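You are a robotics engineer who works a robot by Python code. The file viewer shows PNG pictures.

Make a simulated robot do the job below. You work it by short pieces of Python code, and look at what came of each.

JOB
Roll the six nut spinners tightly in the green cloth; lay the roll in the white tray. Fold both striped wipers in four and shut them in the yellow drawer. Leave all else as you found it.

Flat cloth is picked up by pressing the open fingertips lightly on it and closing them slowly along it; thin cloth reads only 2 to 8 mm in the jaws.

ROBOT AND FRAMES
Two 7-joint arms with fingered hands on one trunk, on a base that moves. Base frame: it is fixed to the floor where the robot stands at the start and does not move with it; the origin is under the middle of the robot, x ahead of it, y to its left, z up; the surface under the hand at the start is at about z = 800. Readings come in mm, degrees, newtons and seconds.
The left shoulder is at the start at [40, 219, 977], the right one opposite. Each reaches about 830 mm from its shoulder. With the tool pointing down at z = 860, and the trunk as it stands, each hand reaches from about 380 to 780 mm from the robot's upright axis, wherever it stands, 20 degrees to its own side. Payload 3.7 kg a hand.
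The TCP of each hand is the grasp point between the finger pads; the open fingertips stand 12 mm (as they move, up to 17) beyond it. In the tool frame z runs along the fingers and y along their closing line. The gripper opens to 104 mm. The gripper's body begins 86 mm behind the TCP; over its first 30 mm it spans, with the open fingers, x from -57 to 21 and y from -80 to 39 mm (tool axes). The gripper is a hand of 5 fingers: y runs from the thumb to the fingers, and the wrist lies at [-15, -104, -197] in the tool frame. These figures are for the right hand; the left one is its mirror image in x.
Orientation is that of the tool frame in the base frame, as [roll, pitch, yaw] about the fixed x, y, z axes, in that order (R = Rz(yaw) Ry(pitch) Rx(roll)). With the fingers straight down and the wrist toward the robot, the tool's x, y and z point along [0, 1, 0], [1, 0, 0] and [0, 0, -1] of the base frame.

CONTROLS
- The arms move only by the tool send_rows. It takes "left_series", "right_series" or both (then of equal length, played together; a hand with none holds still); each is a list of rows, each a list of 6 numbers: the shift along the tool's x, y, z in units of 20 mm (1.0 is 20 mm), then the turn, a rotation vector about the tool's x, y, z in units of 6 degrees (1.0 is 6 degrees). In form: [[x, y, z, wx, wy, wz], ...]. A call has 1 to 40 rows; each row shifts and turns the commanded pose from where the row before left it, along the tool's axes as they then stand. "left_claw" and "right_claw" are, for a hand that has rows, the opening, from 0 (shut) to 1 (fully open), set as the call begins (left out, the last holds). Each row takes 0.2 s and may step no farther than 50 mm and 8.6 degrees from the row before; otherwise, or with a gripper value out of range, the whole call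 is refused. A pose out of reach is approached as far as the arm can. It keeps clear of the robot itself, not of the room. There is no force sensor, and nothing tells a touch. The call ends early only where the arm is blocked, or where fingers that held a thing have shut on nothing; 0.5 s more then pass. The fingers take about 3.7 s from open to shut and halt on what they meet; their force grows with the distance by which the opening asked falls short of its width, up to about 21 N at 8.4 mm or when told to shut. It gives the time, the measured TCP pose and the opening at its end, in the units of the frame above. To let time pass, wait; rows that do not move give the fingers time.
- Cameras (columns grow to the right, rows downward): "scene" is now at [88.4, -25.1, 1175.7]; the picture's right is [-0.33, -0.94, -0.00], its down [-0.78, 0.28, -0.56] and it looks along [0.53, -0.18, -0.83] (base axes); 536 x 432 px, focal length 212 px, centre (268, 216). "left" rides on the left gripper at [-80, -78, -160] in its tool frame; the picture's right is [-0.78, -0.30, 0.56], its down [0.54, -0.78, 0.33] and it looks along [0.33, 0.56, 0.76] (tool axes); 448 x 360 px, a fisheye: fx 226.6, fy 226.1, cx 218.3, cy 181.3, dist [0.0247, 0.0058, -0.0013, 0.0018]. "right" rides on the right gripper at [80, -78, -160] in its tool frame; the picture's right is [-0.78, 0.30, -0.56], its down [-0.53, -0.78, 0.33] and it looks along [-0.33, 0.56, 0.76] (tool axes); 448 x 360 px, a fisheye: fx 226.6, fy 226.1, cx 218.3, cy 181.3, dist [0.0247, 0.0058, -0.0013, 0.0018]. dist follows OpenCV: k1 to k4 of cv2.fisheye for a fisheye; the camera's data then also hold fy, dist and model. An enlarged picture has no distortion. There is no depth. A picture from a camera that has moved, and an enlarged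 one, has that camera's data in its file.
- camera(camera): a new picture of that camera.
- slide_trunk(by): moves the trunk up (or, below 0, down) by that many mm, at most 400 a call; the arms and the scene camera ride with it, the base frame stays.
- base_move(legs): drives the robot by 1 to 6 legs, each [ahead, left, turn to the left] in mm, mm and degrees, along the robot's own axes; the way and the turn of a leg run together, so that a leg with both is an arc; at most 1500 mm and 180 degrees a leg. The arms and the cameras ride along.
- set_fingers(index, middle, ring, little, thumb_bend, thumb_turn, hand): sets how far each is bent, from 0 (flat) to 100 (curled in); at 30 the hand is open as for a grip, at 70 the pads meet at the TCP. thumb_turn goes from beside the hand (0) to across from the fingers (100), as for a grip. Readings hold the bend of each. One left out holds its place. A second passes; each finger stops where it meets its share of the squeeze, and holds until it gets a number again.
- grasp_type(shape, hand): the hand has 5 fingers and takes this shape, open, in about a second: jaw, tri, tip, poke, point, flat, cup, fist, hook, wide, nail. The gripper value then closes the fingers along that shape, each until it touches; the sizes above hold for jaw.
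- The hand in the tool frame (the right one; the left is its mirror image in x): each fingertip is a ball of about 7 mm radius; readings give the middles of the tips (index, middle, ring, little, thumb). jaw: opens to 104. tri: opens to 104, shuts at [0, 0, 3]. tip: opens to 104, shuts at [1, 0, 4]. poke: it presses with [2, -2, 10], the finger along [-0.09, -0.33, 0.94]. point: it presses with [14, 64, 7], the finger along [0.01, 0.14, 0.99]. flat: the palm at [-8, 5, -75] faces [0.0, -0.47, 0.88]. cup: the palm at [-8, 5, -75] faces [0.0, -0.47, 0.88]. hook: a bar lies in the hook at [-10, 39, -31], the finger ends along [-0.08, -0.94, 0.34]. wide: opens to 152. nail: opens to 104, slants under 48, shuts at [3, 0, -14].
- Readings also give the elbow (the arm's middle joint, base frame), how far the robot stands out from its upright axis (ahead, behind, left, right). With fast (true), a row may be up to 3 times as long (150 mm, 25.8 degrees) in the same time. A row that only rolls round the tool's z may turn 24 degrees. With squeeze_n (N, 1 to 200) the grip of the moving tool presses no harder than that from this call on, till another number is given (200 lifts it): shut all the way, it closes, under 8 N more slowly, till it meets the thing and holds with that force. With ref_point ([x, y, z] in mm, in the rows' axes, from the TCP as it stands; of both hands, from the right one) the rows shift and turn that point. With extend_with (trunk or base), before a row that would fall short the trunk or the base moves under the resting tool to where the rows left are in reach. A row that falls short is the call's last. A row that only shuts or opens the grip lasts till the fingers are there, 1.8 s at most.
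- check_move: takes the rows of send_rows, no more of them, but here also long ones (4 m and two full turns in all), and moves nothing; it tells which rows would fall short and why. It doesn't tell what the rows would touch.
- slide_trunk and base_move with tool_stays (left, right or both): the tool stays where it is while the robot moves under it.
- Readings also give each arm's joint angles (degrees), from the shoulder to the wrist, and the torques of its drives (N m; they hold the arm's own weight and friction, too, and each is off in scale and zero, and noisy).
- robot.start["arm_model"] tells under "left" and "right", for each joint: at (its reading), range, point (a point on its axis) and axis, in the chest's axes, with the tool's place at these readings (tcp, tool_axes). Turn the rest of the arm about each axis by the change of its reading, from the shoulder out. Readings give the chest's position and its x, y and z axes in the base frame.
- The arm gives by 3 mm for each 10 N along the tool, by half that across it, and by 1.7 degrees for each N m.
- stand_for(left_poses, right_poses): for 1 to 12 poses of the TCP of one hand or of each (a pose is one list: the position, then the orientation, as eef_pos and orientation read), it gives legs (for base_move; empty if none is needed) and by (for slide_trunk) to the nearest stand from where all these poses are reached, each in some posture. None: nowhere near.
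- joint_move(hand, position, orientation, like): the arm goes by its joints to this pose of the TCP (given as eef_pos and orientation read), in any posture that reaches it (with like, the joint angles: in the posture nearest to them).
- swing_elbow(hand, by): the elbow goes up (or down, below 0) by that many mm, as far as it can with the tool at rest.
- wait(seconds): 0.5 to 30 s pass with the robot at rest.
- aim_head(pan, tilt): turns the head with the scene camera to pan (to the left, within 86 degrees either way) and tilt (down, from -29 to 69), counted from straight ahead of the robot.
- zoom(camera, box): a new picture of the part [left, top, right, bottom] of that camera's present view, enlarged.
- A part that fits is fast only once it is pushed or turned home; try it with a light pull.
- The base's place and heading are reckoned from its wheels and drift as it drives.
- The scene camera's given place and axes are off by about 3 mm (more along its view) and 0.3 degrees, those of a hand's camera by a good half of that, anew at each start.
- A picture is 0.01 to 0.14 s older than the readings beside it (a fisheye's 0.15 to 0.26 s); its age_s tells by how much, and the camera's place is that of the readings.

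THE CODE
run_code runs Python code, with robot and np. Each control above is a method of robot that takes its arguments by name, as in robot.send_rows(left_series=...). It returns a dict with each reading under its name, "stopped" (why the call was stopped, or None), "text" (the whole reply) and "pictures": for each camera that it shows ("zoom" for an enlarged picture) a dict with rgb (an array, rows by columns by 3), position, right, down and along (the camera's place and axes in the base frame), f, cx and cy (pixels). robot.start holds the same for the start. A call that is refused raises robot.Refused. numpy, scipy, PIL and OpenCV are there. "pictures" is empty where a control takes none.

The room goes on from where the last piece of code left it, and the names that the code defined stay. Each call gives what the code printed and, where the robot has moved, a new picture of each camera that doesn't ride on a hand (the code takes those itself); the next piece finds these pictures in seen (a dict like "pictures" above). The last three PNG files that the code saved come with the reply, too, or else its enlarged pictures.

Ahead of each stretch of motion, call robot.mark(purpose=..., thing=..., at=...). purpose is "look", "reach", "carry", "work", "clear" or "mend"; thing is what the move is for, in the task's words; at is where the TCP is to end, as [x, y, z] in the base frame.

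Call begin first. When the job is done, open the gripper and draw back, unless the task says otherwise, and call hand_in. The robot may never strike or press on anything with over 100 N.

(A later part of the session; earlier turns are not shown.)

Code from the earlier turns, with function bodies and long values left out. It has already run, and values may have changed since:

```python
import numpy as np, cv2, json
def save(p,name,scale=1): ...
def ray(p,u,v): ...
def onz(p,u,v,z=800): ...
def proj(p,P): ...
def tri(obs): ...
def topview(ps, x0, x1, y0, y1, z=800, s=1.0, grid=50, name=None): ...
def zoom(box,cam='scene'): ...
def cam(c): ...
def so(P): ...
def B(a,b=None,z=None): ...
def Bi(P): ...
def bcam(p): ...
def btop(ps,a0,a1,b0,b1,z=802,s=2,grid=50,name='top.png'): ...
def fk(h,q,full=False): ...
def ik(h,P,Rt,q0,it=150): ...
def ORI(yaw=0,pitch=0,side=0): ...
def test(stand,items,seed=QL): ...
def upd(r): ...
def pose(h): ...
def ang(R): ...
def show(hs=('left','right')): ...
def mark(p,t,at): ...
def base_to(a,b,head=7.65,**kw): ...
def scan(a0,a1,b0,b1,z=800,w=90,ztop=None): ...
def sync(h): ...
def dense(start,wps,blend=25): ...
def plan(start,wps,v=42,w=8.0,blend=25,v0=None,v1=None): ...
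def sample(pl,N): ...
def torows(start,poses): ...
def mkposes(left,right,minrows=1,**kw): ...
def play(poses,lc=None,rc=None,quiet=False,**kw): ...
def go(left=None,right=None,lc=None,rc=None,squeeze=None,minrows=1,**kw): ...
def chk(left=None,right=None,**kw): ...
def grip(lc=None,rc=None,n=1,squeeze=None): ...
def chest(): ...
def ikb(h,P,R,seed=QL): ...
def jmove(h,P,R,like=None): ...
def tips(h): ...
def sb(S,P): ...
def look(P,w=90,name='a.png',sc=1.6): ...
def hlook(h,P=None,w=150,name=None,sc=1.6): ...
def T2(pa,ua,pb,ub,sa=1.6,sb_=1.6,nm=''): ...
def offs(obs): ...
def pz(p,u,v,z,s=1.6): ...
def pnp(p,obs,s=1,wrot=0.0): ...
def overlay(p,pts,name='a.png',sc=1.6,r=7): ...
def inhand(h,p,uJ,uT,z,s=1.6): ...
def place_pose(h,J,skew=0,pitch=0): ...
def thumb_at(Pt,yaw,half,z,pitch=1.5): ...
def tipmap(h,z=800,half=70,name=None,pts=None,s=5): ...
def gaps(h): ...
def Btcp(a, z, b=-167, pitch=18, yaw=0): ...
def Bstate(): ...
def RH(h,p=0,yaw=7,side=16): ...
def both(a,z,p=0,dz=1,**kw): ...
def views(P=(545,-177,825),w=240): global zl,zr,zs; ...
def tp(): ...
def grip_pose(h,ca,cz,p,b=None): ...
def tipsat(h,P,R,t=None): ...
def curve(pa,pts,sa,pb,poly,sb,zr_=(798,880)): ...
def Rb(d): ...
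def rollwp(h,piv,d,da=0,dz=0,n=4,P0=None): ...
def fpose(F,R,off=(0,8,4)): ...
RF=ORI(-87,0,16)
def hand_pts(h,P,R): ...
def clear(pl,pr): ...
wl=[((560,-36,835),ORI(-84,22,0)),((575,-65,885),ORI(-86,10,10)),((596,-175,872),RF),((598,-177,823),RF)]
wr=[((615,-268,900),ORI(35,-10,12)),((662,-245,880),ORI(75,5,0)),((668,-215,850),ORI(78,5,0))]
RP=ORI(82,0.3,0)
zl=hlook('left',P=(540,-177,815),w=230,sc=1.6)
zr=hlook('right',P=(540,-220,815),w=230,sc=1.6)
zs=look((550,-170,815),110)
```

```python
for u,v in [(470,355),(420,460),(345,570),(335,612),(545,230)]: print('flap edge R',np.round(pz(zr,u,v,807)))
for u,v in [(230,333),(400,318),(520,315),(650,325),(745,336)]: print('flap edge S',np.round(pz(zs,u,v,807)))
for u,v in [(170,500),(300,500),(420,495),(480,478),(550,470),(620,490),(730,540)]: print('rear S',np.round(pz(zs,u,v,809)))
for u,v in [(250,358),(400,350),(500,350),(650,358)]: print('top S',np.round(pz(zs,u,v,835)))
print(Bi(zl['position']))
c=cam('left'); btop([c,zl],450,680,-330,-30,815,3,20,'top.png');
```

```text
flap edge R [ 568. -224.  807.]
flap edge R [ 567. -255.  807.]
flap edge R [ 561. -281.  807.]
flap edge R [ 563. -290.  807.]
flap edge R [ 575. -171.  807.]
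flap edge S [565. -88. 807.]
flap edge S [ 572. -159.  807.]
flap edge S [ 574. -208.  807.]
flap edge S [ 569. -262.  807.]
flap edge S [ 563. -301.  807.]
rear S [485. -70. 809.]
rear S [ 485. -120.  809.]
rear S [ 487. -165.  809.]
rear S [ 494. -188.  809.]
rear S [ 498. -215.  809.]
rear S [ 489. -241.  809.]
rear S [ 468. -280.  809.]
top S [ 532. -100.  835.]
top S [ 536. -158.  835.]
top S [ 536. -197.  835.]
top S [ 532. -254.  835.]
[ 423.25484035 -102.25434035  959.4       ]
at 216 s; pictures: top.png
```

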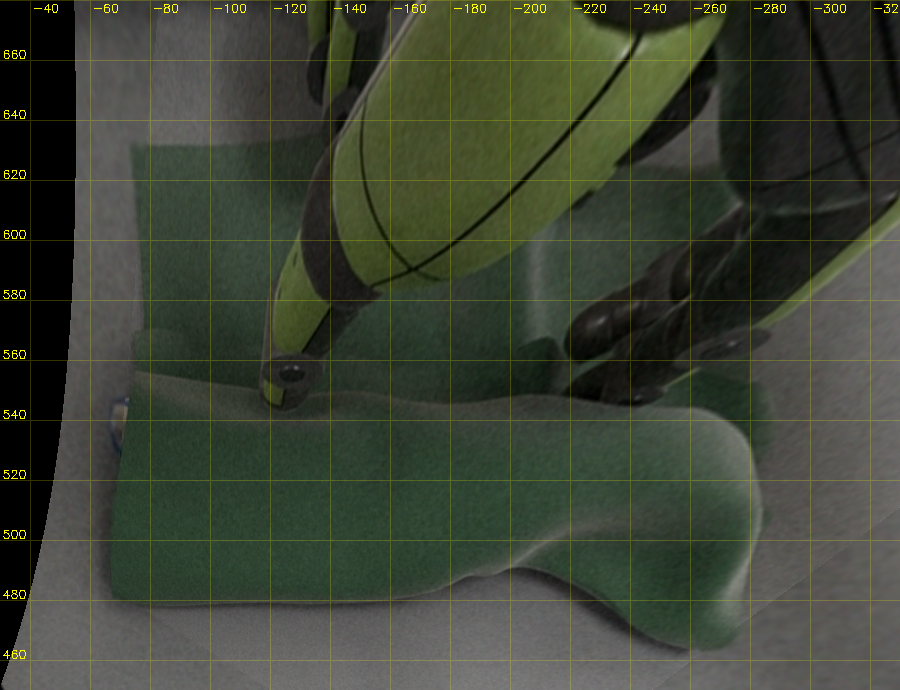

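```python
mark('work','green cloth',(514,-172,843))
go([((532,-172.5,835),RF),((515,-172,843),RF)],v=5)
for h in ('left','right'): print(np.round(tips(h)[[0,1,4]],1).tolist())
zl=hlook('left',P=(520,-177,815),w=250,sc=1.6); zr=hlook('right',P=(520,-220,815),w=230,sc=1.6); zs=look((540,-170,815),110)
```

```text
left 7 rows -> [ 516.3 -172.6  843.9] [-86.9  -0.   15.8] err [ 1.3 -0.6  0.9] 0.2 open 89.3
[[511.5, -225.2, 836.8], [528.6, -223.1, 842.0], [513.9, -120.3, 840.8]]
[[638.2, -140.7, 808.0], [656.6, -141.7, 808.3], [636.0, -222.2, 807.8]]
at 218 s; pictures: scene, l.png, r.png, a.png
```

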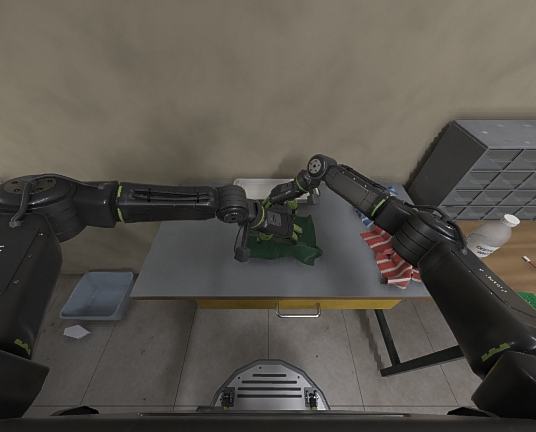

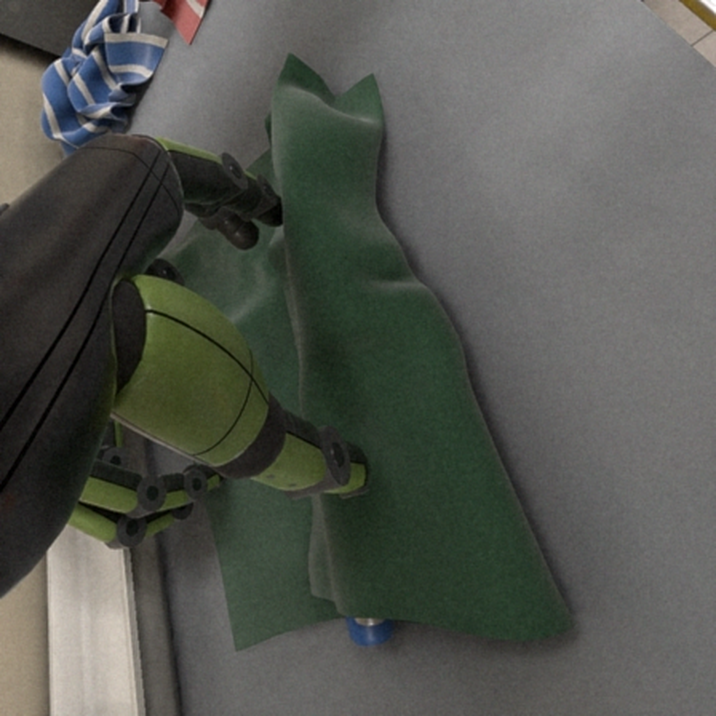

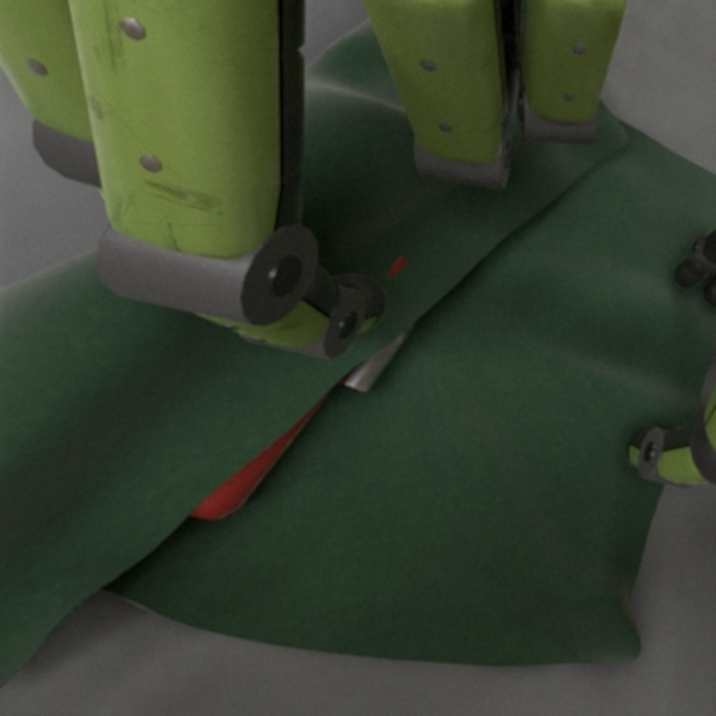

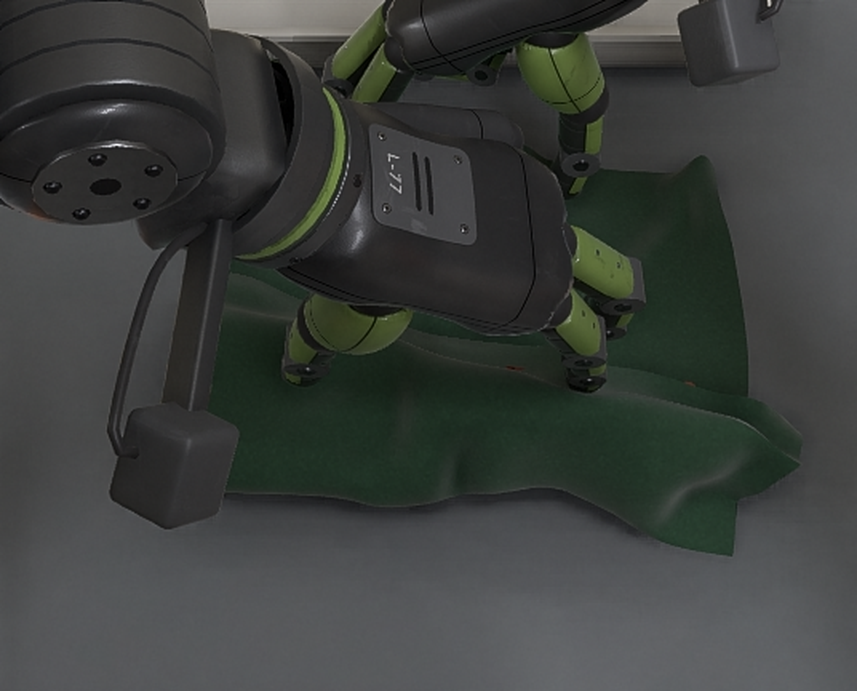

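```python
print('blue butt',pz(zl,370,635,812),'socket',pz(zl,368,620,828))
for u,v in [(310,595),(320,500),(300,390),(572,625),(520,500),(465,360),(420,285),(380,210),(235,650)]: print('L',(u,v),np.round(pz(zl,u,v,810)))
for u,v in [(215,510),(300,425),(355,385),(400,340),(410,325),(520,225),(630,140),(100,590),(640,655)]: print('R',(u,v),np.round(pz(zr,u,v,812)))
c=cam('left'); btop([c,zl],440,680,-330,-30,815,3,20,'top.png'); 
zl2=hlook('left',P=(540,-70,815),w=90,sc=1.6,name='l2.png')
```

```text
blue butt [551.6176347  -70.83246538 812.        ] socket [534.96727474 -77.62884109 828.        ]
L (310, 595) [580. -86. 810.]
L (320, 500) [ 559. -116.  810.]
L (300, 390) [ 552. -160.  810.]
L (572, 625) [479. -66. 810.]
L (520, 500) [477. -96. 810.]
L (465, 360) [ 473. -139.  810.]
L (420, 285) [ 477. -171.  810.]
L (380, 210) [ 478. -208.  810.]
L (235, 650) [638. -73. 810.]
R (215, 510) [ 527. -262.  812.]
R (300, 425) [ 533. -241.  812.]
R (355, 385) [ 539. -228.  812.]
R (400, 340) [ 543. -212.  812.]
R (410, 325) [ 544. -207.  812.]
R (520, 225) [ 560. -158.  812.]
R (630, 140) [589. -89. 812.]
R (100, 590) [ 518. -278.  812.]
R (640, 655) [ 647. -282.  812.]
at 218 s; pictures: top.png, l2.png
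```

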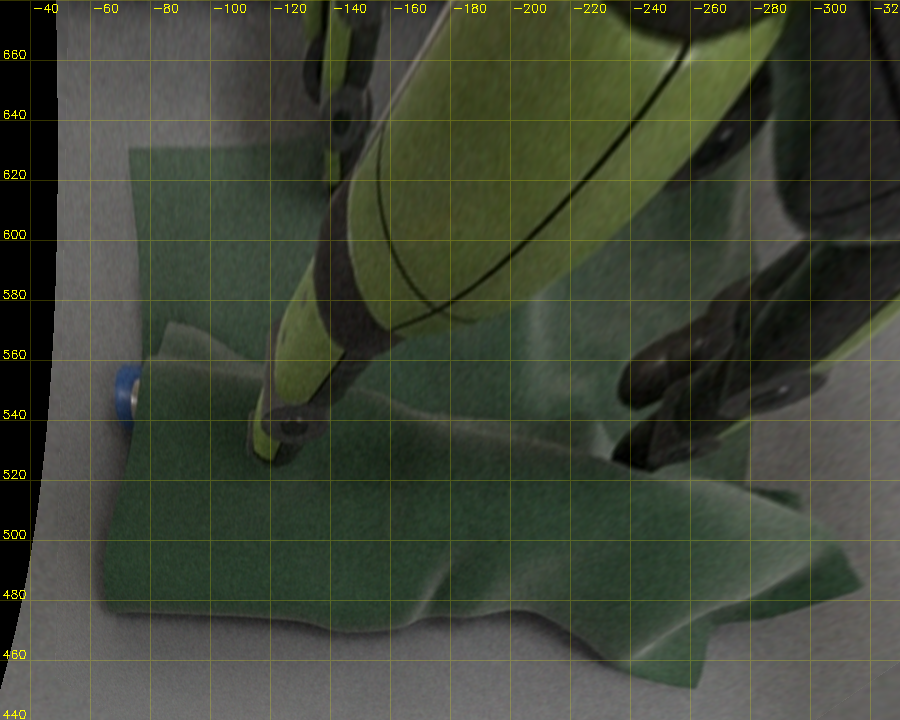

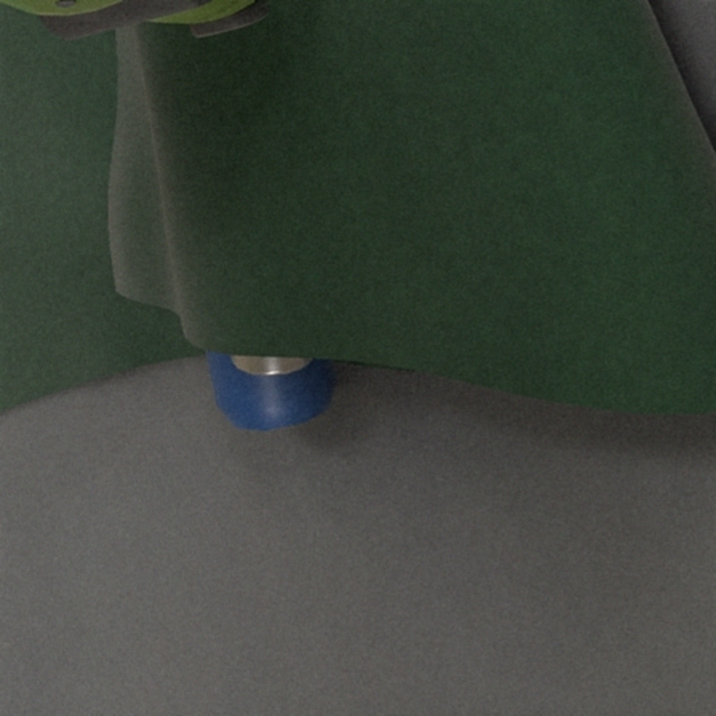

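```python
gl=grip_pose('left',518,817,2,b=-116); gr=grip_pose('right',503,817,2,b=-224)
up=lambda g,dz,da=0,db=0:(g[0]+np.array([da,db,dz]),g[1])
wl=[((518,-165,872),ORI(-80,0,12)),((520,-112,880),ORI(-35,0,-8)),up(gl,45),gl]
wr=[((638,-192,850),ORI(78,0,0)),((580,-250,885),ORI(40,0,12)),up(gr,48),gr]
ps=mkposes(wl,wr); print([round(clear(a,b)) for a,b in zip(ps['left'],ps['right'])])
r=chk(wl,wr)
if 'every row' in r['text']:
    mark('reach','green cloth with the nut spinners',gl[0])
    go(wl,wr,lc=94,rc=92)
    for h in ('left','right'): print(np.round(tips(h)[[0,1,4]],1).tolist())
    views((515,-177,820),230)
```

```text
[30, 37, 42, 48, 50, 56, 59, 57, 50, 28, 12, 11]
12 rows: every row is in reach
left fingertips at the last pose, as now bent (base frame): [[582.0, -54.0, 821.0], [581.0, -37.0, 817.0], [521.0, -6.0, 867.0], [520.0, 7.0, 870.0], [478.0, -46.0, 816.0]]
right fingertips at the last pose, as now bent (base frame): [[566.0, -137.0, 822.0], [571.0, -153.0, 817.0], [531.0, -196.0, 868.0], [533.0, -209.0, 872.0], [490.0, -166.0, 818.0]]
left 12 rows -> [ 519.6 -115.8  820.4] [ -7.    1.8 -15.9] err [ 1.6 -0.7  0.2] 0.2 open 94.8
right 12 rows -> [ 504.  -225.9  821.7] [ 6.9  2.  15.5] err [ 1.  -1.   1.5] 0.3 open 92.0
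[[573.3, -132.2, 820.7], [574.2, -114.9, 815.6], [464.0, -110.4, 815.9]]
[[556.3, -210.4, 822.3], [557.4, -226.1, 817.8], [450.1, -232.0, 817.5]]
at 221 s; pictures: scene, l.png, r.png, a.png
```

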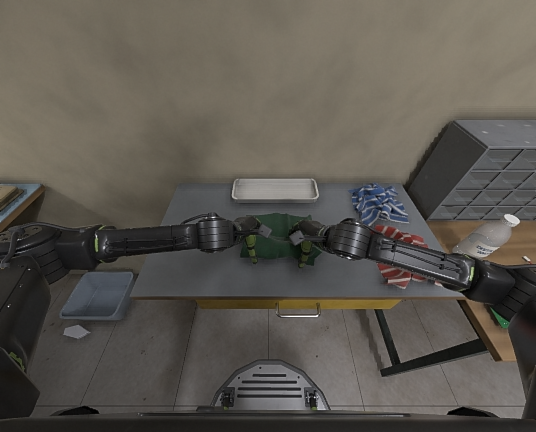

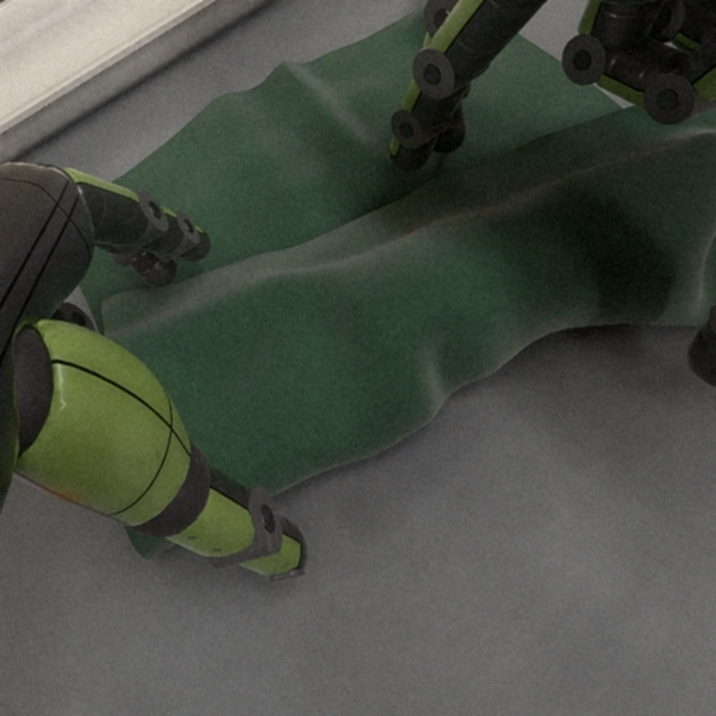

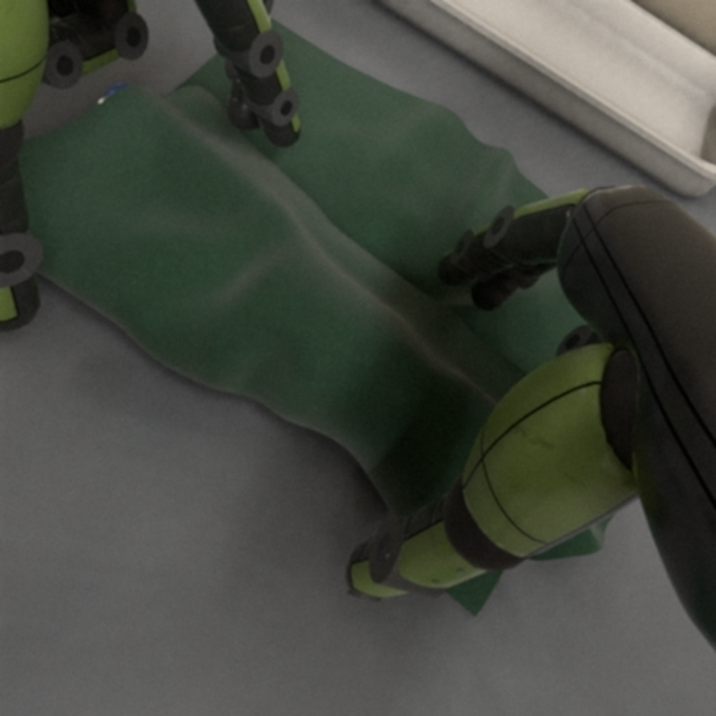

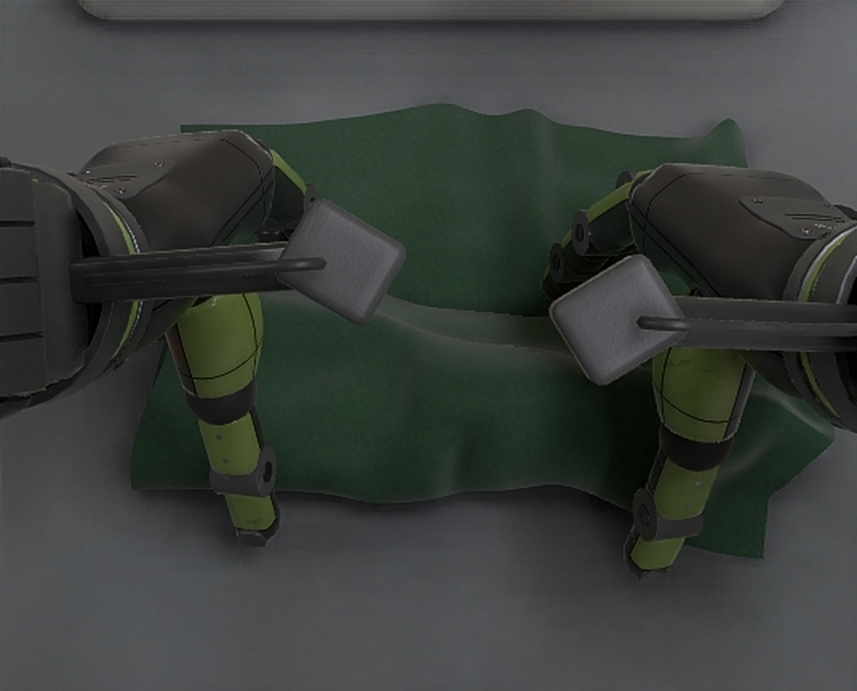

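```python
gl=grip_pose('left',496,817,5,b=-116); gr=grip_pose('right',488,816.5,5,b=-224)
mark('work','green cloth with the nut spinners',gl[0])
go([gl],[gr],lc=40,rc=40,squeeze=8,minrows=10)
for h in ('left','right'): print(np.round(tips(h)[[0,1,4]],1).tolist())
views((505,-177,820),230)
```

```text
left 10 rows -> [ 498.5 -115.8  826.9] [ -7.1   5.8 -15.5] err [ 2.7 -0.7  6.7] 0.8 open 35.9
right 10 rows -> [ 488.6 -225.7  823.6] [ 6.9  5.  15.5] err [ 0.8 -0.7  3.9] 0.2 open 34.7
[[517.4, -126.3, 827.0], [526.1, -112.3, 824.4], [473.4, -113.6, 821.4]]
[[511.2, -212.5, 824.3], [512.9, -230.8, 820.4], [465.1, -227.5, 817.6]]
at 223 s; pictures: scene, l.png, r.png, a.png
```

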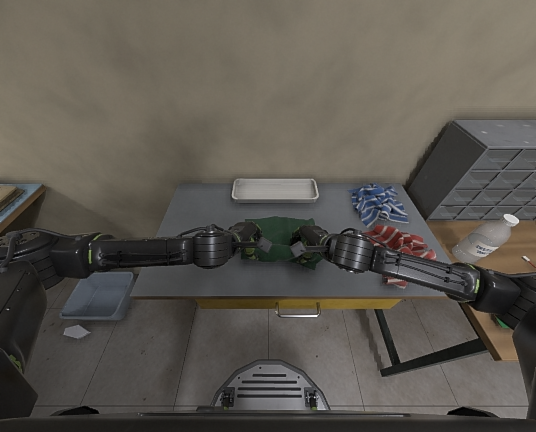

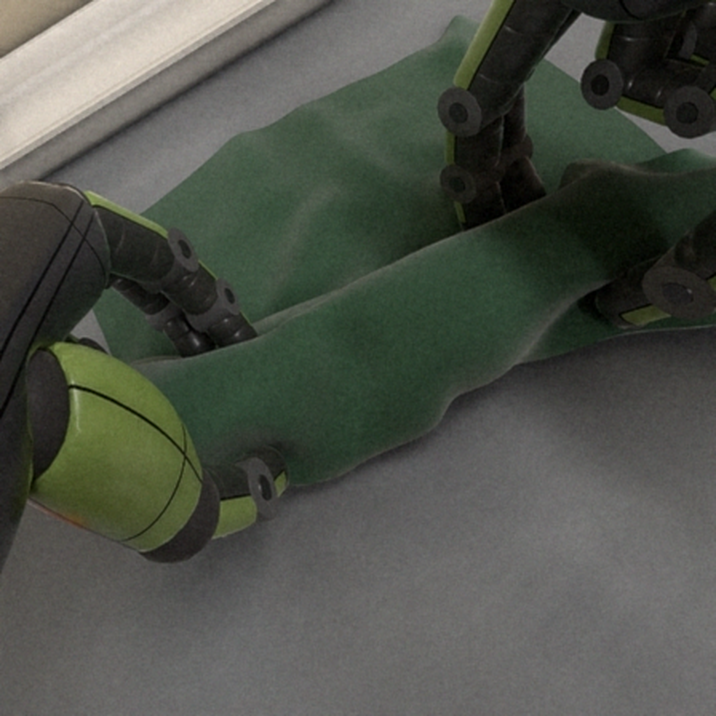

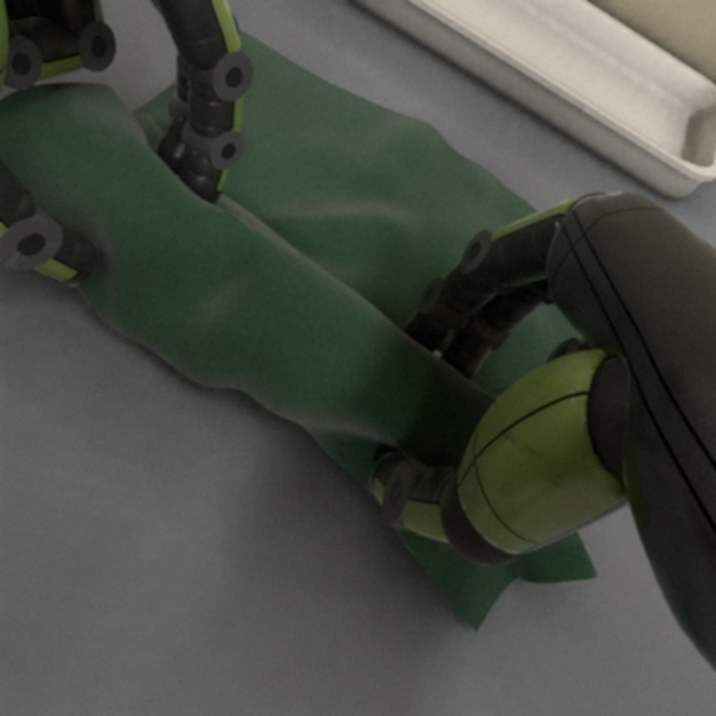

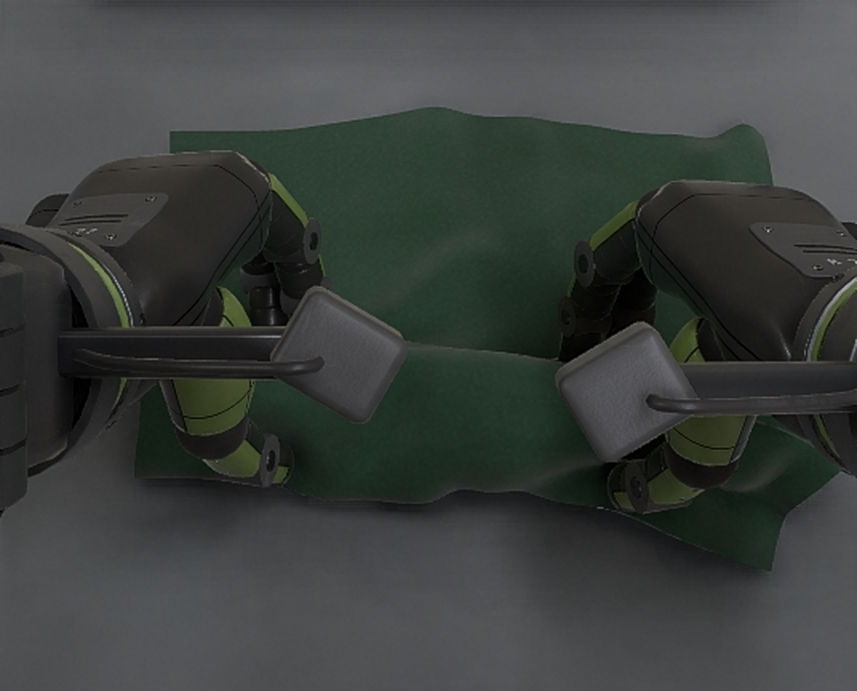

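```python
gl=grip_pose('left',499,828,5,b=-116); gr=grip_pose('right',489,825,5,b=-224)
mark('clear','green cloth with the nut spinners',gl[0])
go([gl],[gr],lc=60,rc=60,minrows=4)
mark('reach','green cloth',(600,-105,880))
go([up(gl,42),((590,-100,885),RH('left',-22))],[up(gr,44),((590,-255,885),RH('right',-22))])
zl=hlook('left',P=(520,-165,815),w=250,sc=1.8); zr=hlook('right',P=(520,-190,815),w=250,sc=1.8); zs=look((540,-170,815),110)
```

```text
left 4 rows -> [ 499.9 -115.7  832.2] [ -7.    5.  -15.5] err [ 1.  -0.6  1. ] 0.1 open 58.9
right 4 rows -> [ 489.9 -224.9  830. ] [ 6.8  4.8 15.5] err [ 1.1 -0.   1.8] 0.3 open 57.7
left 5 rows -> [591.5 -99.5 885.4] [ -7.4 -21.8 -19. ] err [1.5 0.5 0.4] 0.3 open 58.9
right 5 rows -> [ 591.8 -255.8  886.1] [  7.5 -21.8  18.5] err [ 1.8 -0.8  1.1] 0.3 open 58.1
at 227 s; pictures: scene, l.png, r.png, a.png
```

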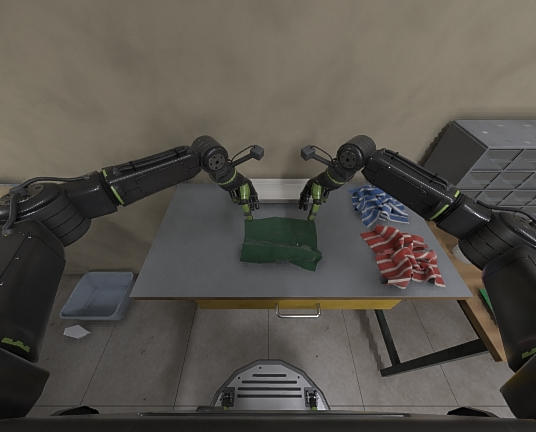

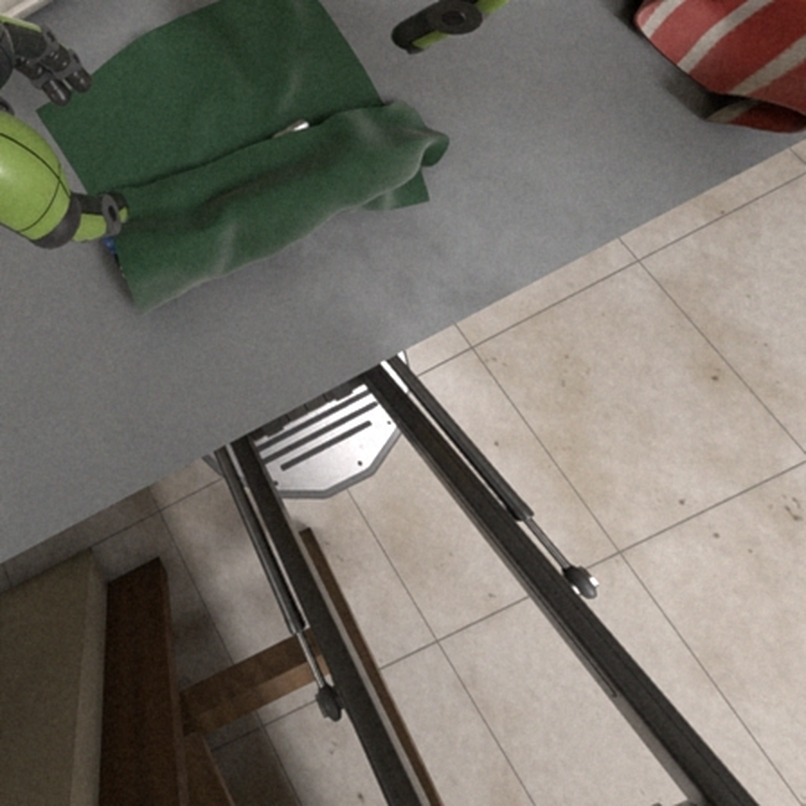

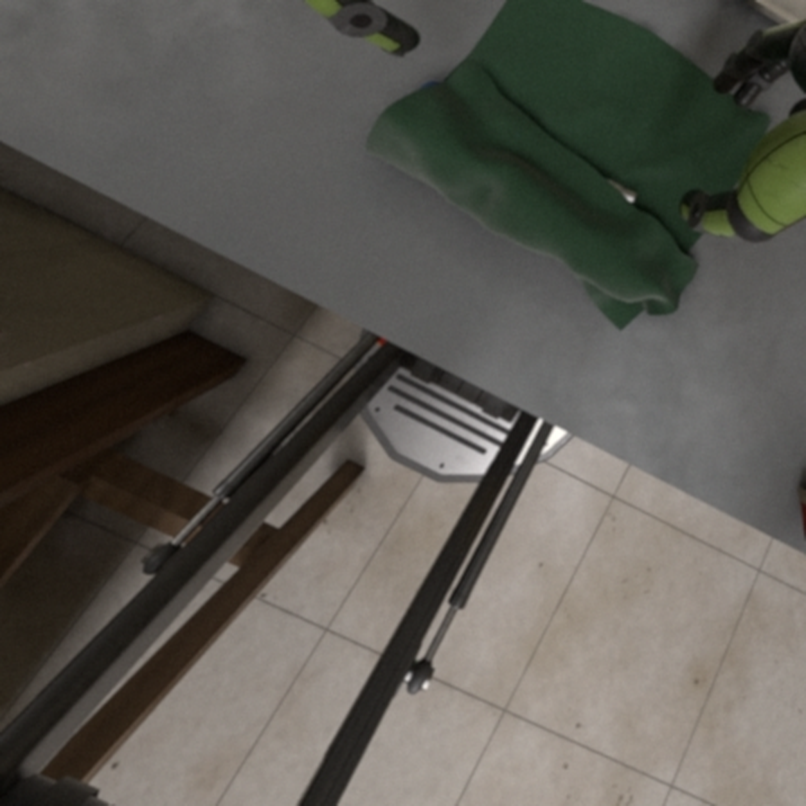

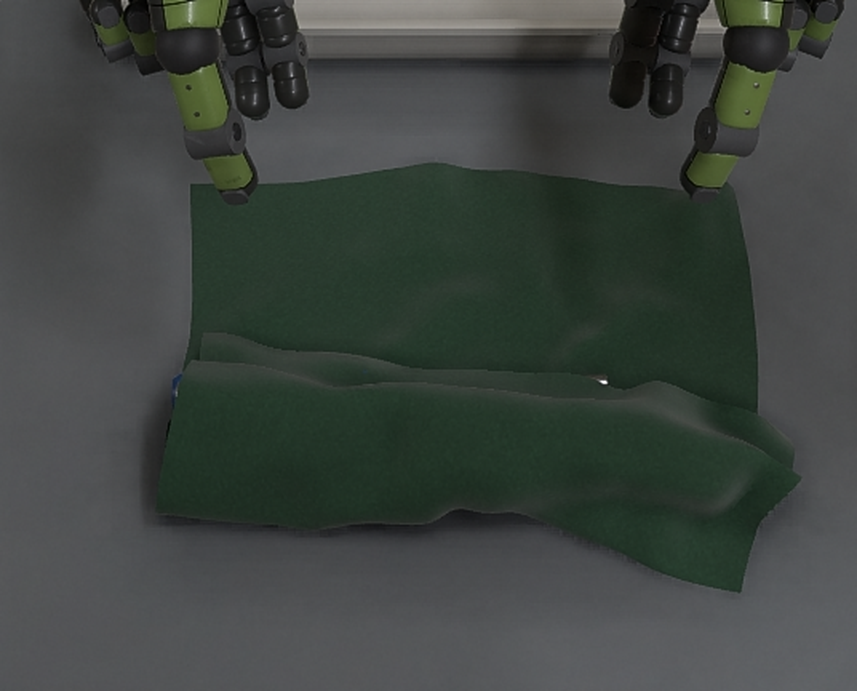

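```python
def hz(h,box,name,sc=1.8):
    z=zoom(box,h); save(z,name,sc); return z
def hfit(h,pts,name,sc=1.8,m=8):
    c=cam(h); uv=proj(c,B(pts)); lo=np.maximum(uv.min(0)-m,0); hi=np.minimum(uv.max(0)+m,[448,360])
    return hz(h,[int(lo[0]),int(lo[1]),int(hi[0]),int(hi[1])],name,sc)
C=[[a,b,815] for a in (455,560) for b in (-55,-320)]
zl=hfit('left',C,'l.png'); zr=hfit('right',C,'r.png')
print(Bi(zl['position']),Bi(zr['position']))
btop([cam('left'),zl],430,680,-340,-30,812,3,20,'top.png');
```

```text
[ 582.97572024 -121.7904742  1078.1       ] [ 582.55242289 -231.61155969 1079.5       ]
at 227 s; pictures: l.png, r.png, top.png
```

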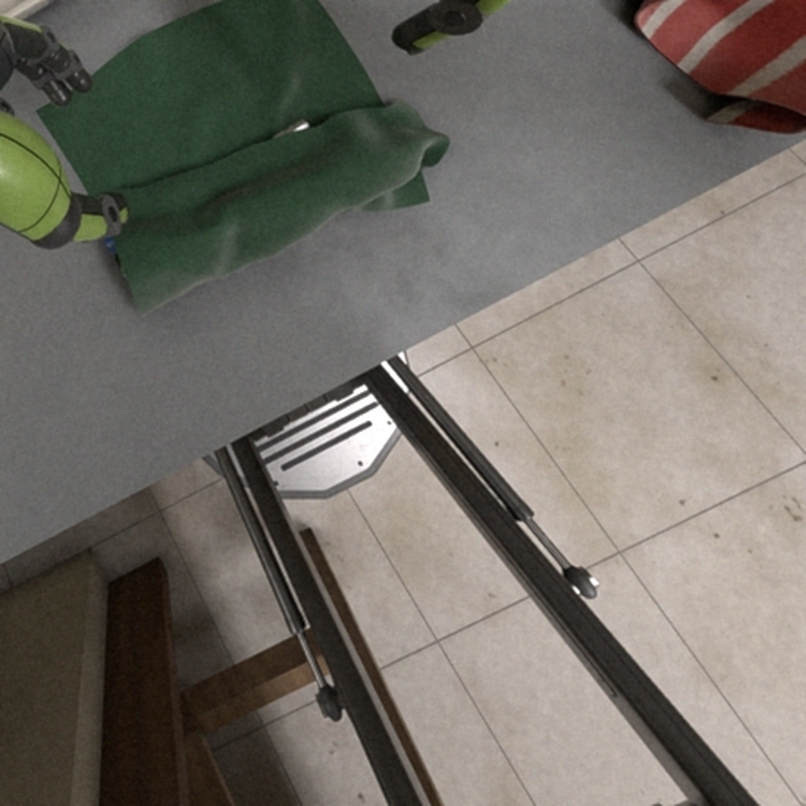

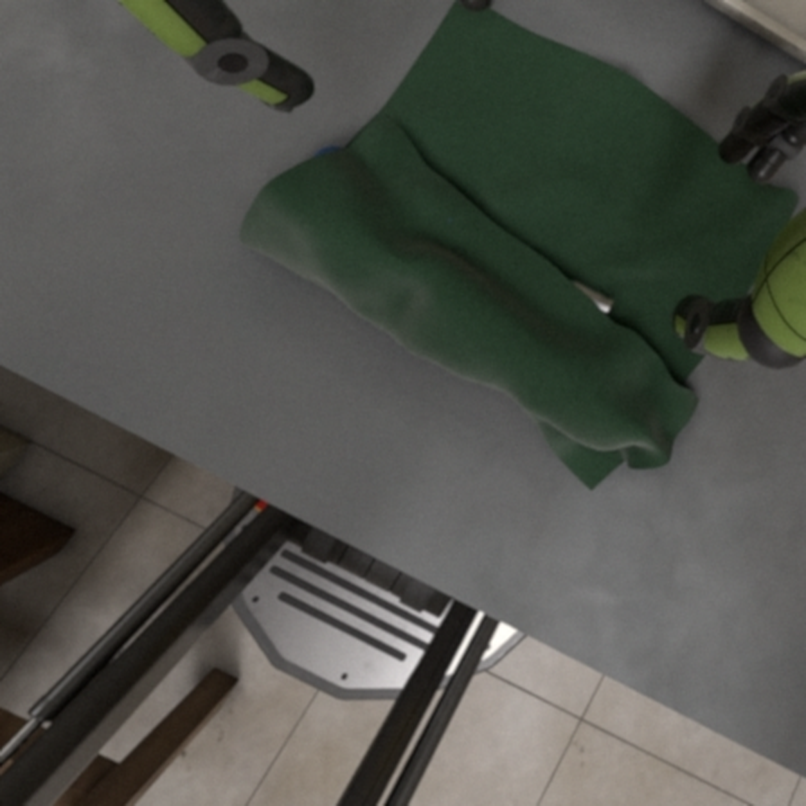

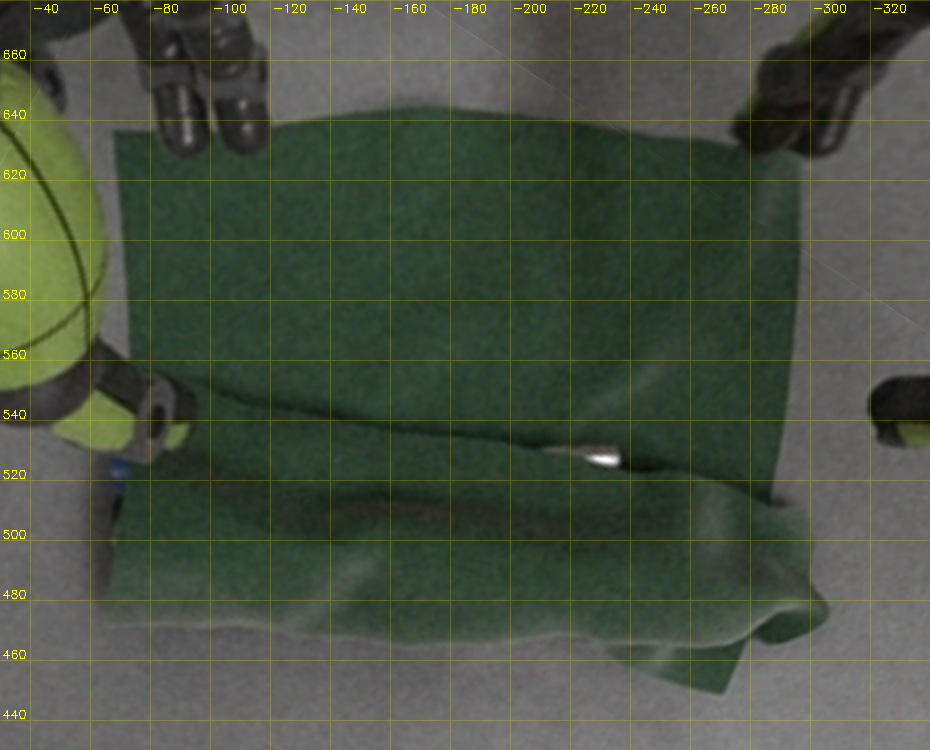

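```python
RF=ORI(-88,0,16); RP=ORI(82,0.3,0)
wl=[((560,-120,885),ORI(-45,-8,0)),((552,-172,865),RF),((552,-176,830),RF),((551,-176,817.5),RF)]
wr=[((625,-240,885),ORI(45,-8,5)),((630,-195,865),RP),((623,-182,825),RP),((622,-182,807.5),RP)]
ps=mkposes(wl,wr); print([round(clear(a,b)) for a,b in zip(ps['left'],ps['right'])])
r=chk(wl,wr)
```

```text
[45, 40, 40, 43, 49, 47, 42, 34, 24, 20, 26, 18, 13, 12]
14 rows: every row is in reach
left fingertips at the last pose, as now bent (base frame): [[569.0, -139.0, 812.0], [586.0, -136.0, 817.0], [577.0, -93.0, 878.0], [586.0, -89.0, 888.0], [565.0, -63.0, 816.0]]
right fingertips at the last pose, as now bent (base frame): [[633.0, -61.0, 805.0], [650.0, -61.0, 805.0], [667.0, -106.0, 865.0], [678.0, -107.0, 871.0], [642.0, -136.0, 806.0]]
at 227 s; pictures: scene
```

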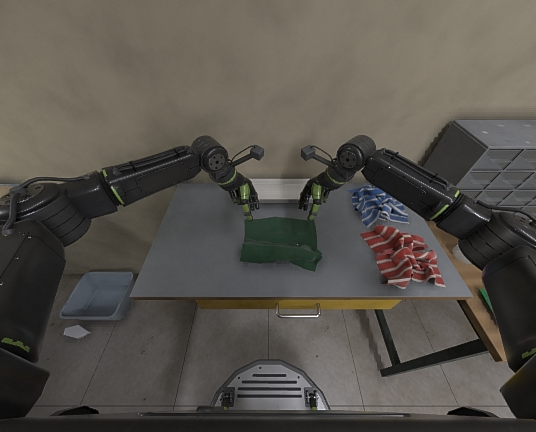

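```python
mark('reach','green cloth',(551,-176,817.5))
go(wl,wr,lc=88,rc=66)
mark('work','green cloth',(524,-175,818))
go([((524,-175,818),RF)],v=4.5)
for h in ('left','right'): print(np.round(tips(h)[[0,1,4]],1).tolist())
zl=hlook('left',P=(510,-177,815),w=250,sc=1.6); zr=hlook('right',P=(520,-220,815),w=230,sc=1.6); zs=look((540,-170,815),110)
```

```text
left 14 rows -> [ 552.7 -175.9  817.8] [-88.1   0.   16.1] err [1.7 0.1 0.3] 0.1 open 86.2
right 14 rows -> [ 623.8 -182.3  811. ] [81.8  0.6  0. ] err [ 1.8 -0.3  3.5] 0.3 open 64.4
left 7 rows -> [ 525.8 -174.2  818.4] [-88.1   0.   16.2] err [1.8 0.8 0.4] 0.2 open 86.2
[[520.7, -225.4, 812.6], [536.4, -224.5, 816.8], [525.4, -122.2, 815.4]]
[[620.7, -141.6, 807.6], [638.5, -144.8, 808.2], [618.0, -223.2, 807.4]]
at 232 s; pictures: scene, l.png, r.png, a.png
```

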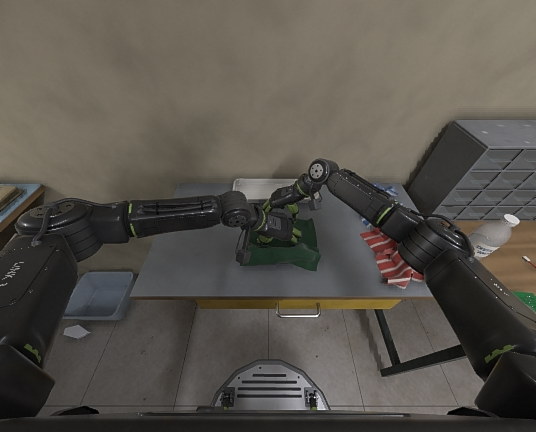

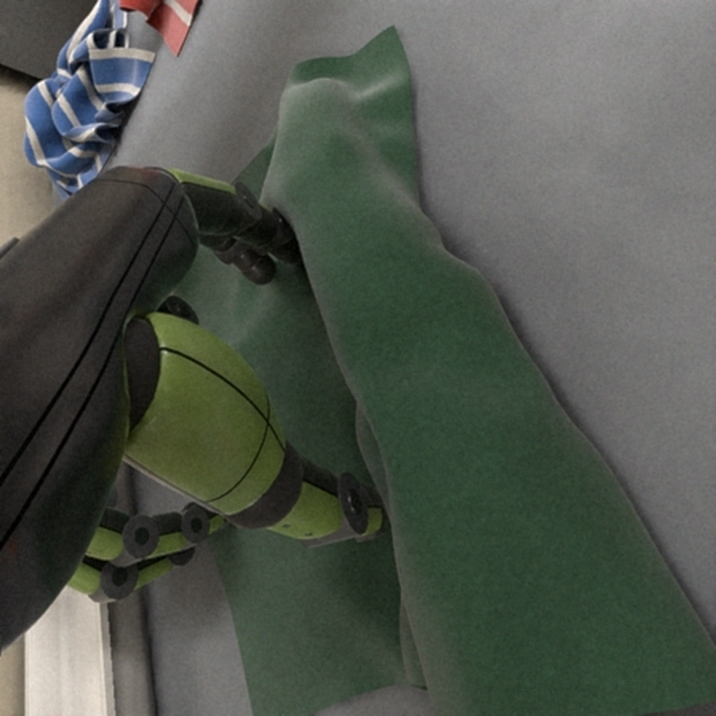

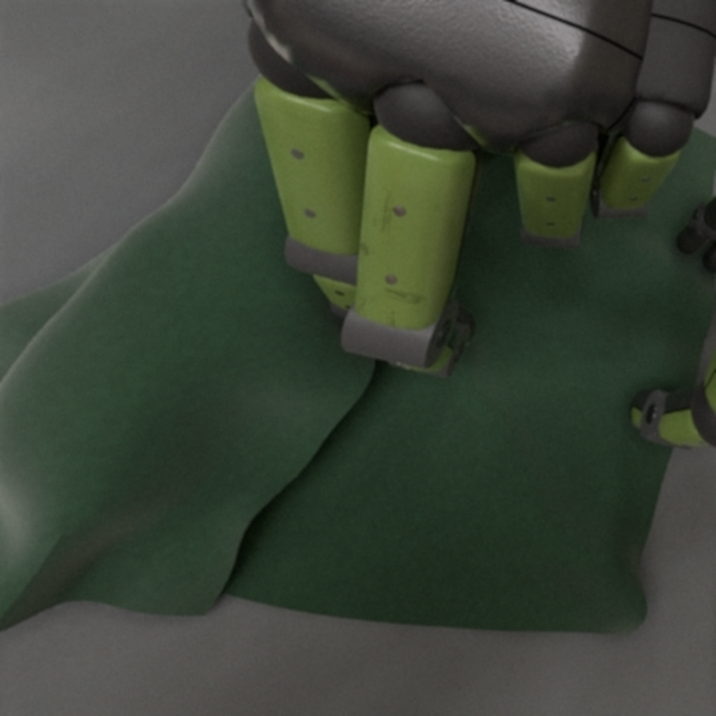

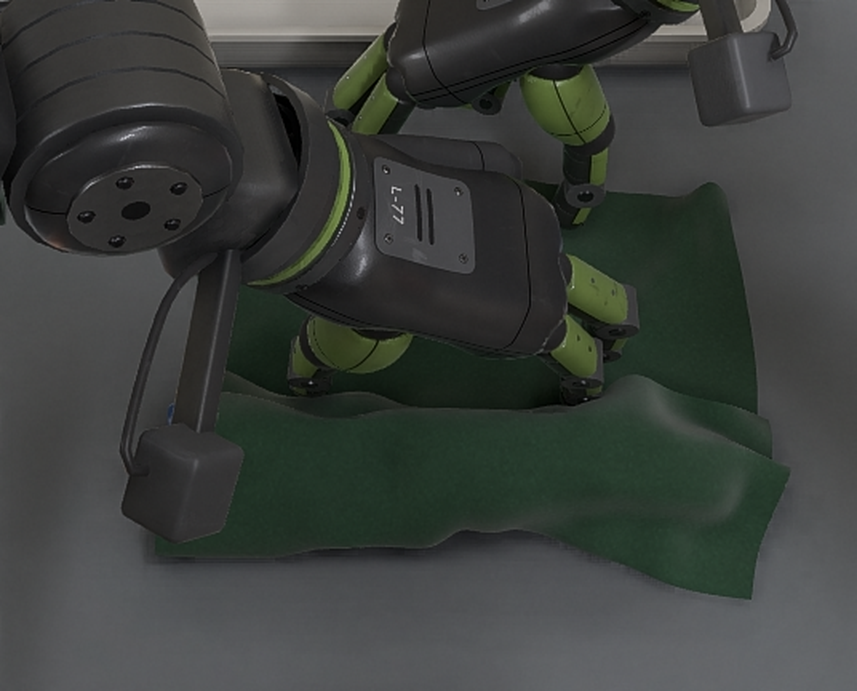

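```python
go([((510,-174,818.5),RF)],v=4)
for h in ('left','right'): print(np.round(tips(h)[[0,1,4]],1).tolist())
zl=hlook('left',P=(500,-177,815),w=250,sc=1.6); zr=hlook('right',P=(510,-220,815),w=230,sc=1.6); zs=look((530,-170,815),110)
for u,v in [(170,500),(300,500),(420,495),(480,478),(550,470),(620,490),(730,540)]: pass
```

```text
left 4 rows -> [ 510.9 -174.4  818.8] [-88.1   0.   16.1] err [ 0.9 -0.4  0.3] 0.1 open 79.6
[[504.9, -221.7, 812.5], [522.4, -219.6, 817.5], [511.2, -125.7, 815.0]]
[[620.7, -141.7, 807.6], [638.4, -144.9, 808.3], [618.0, -223.3, 807.3]]
at 234 s; pictures: scene, l.png, r.png, a.png
```

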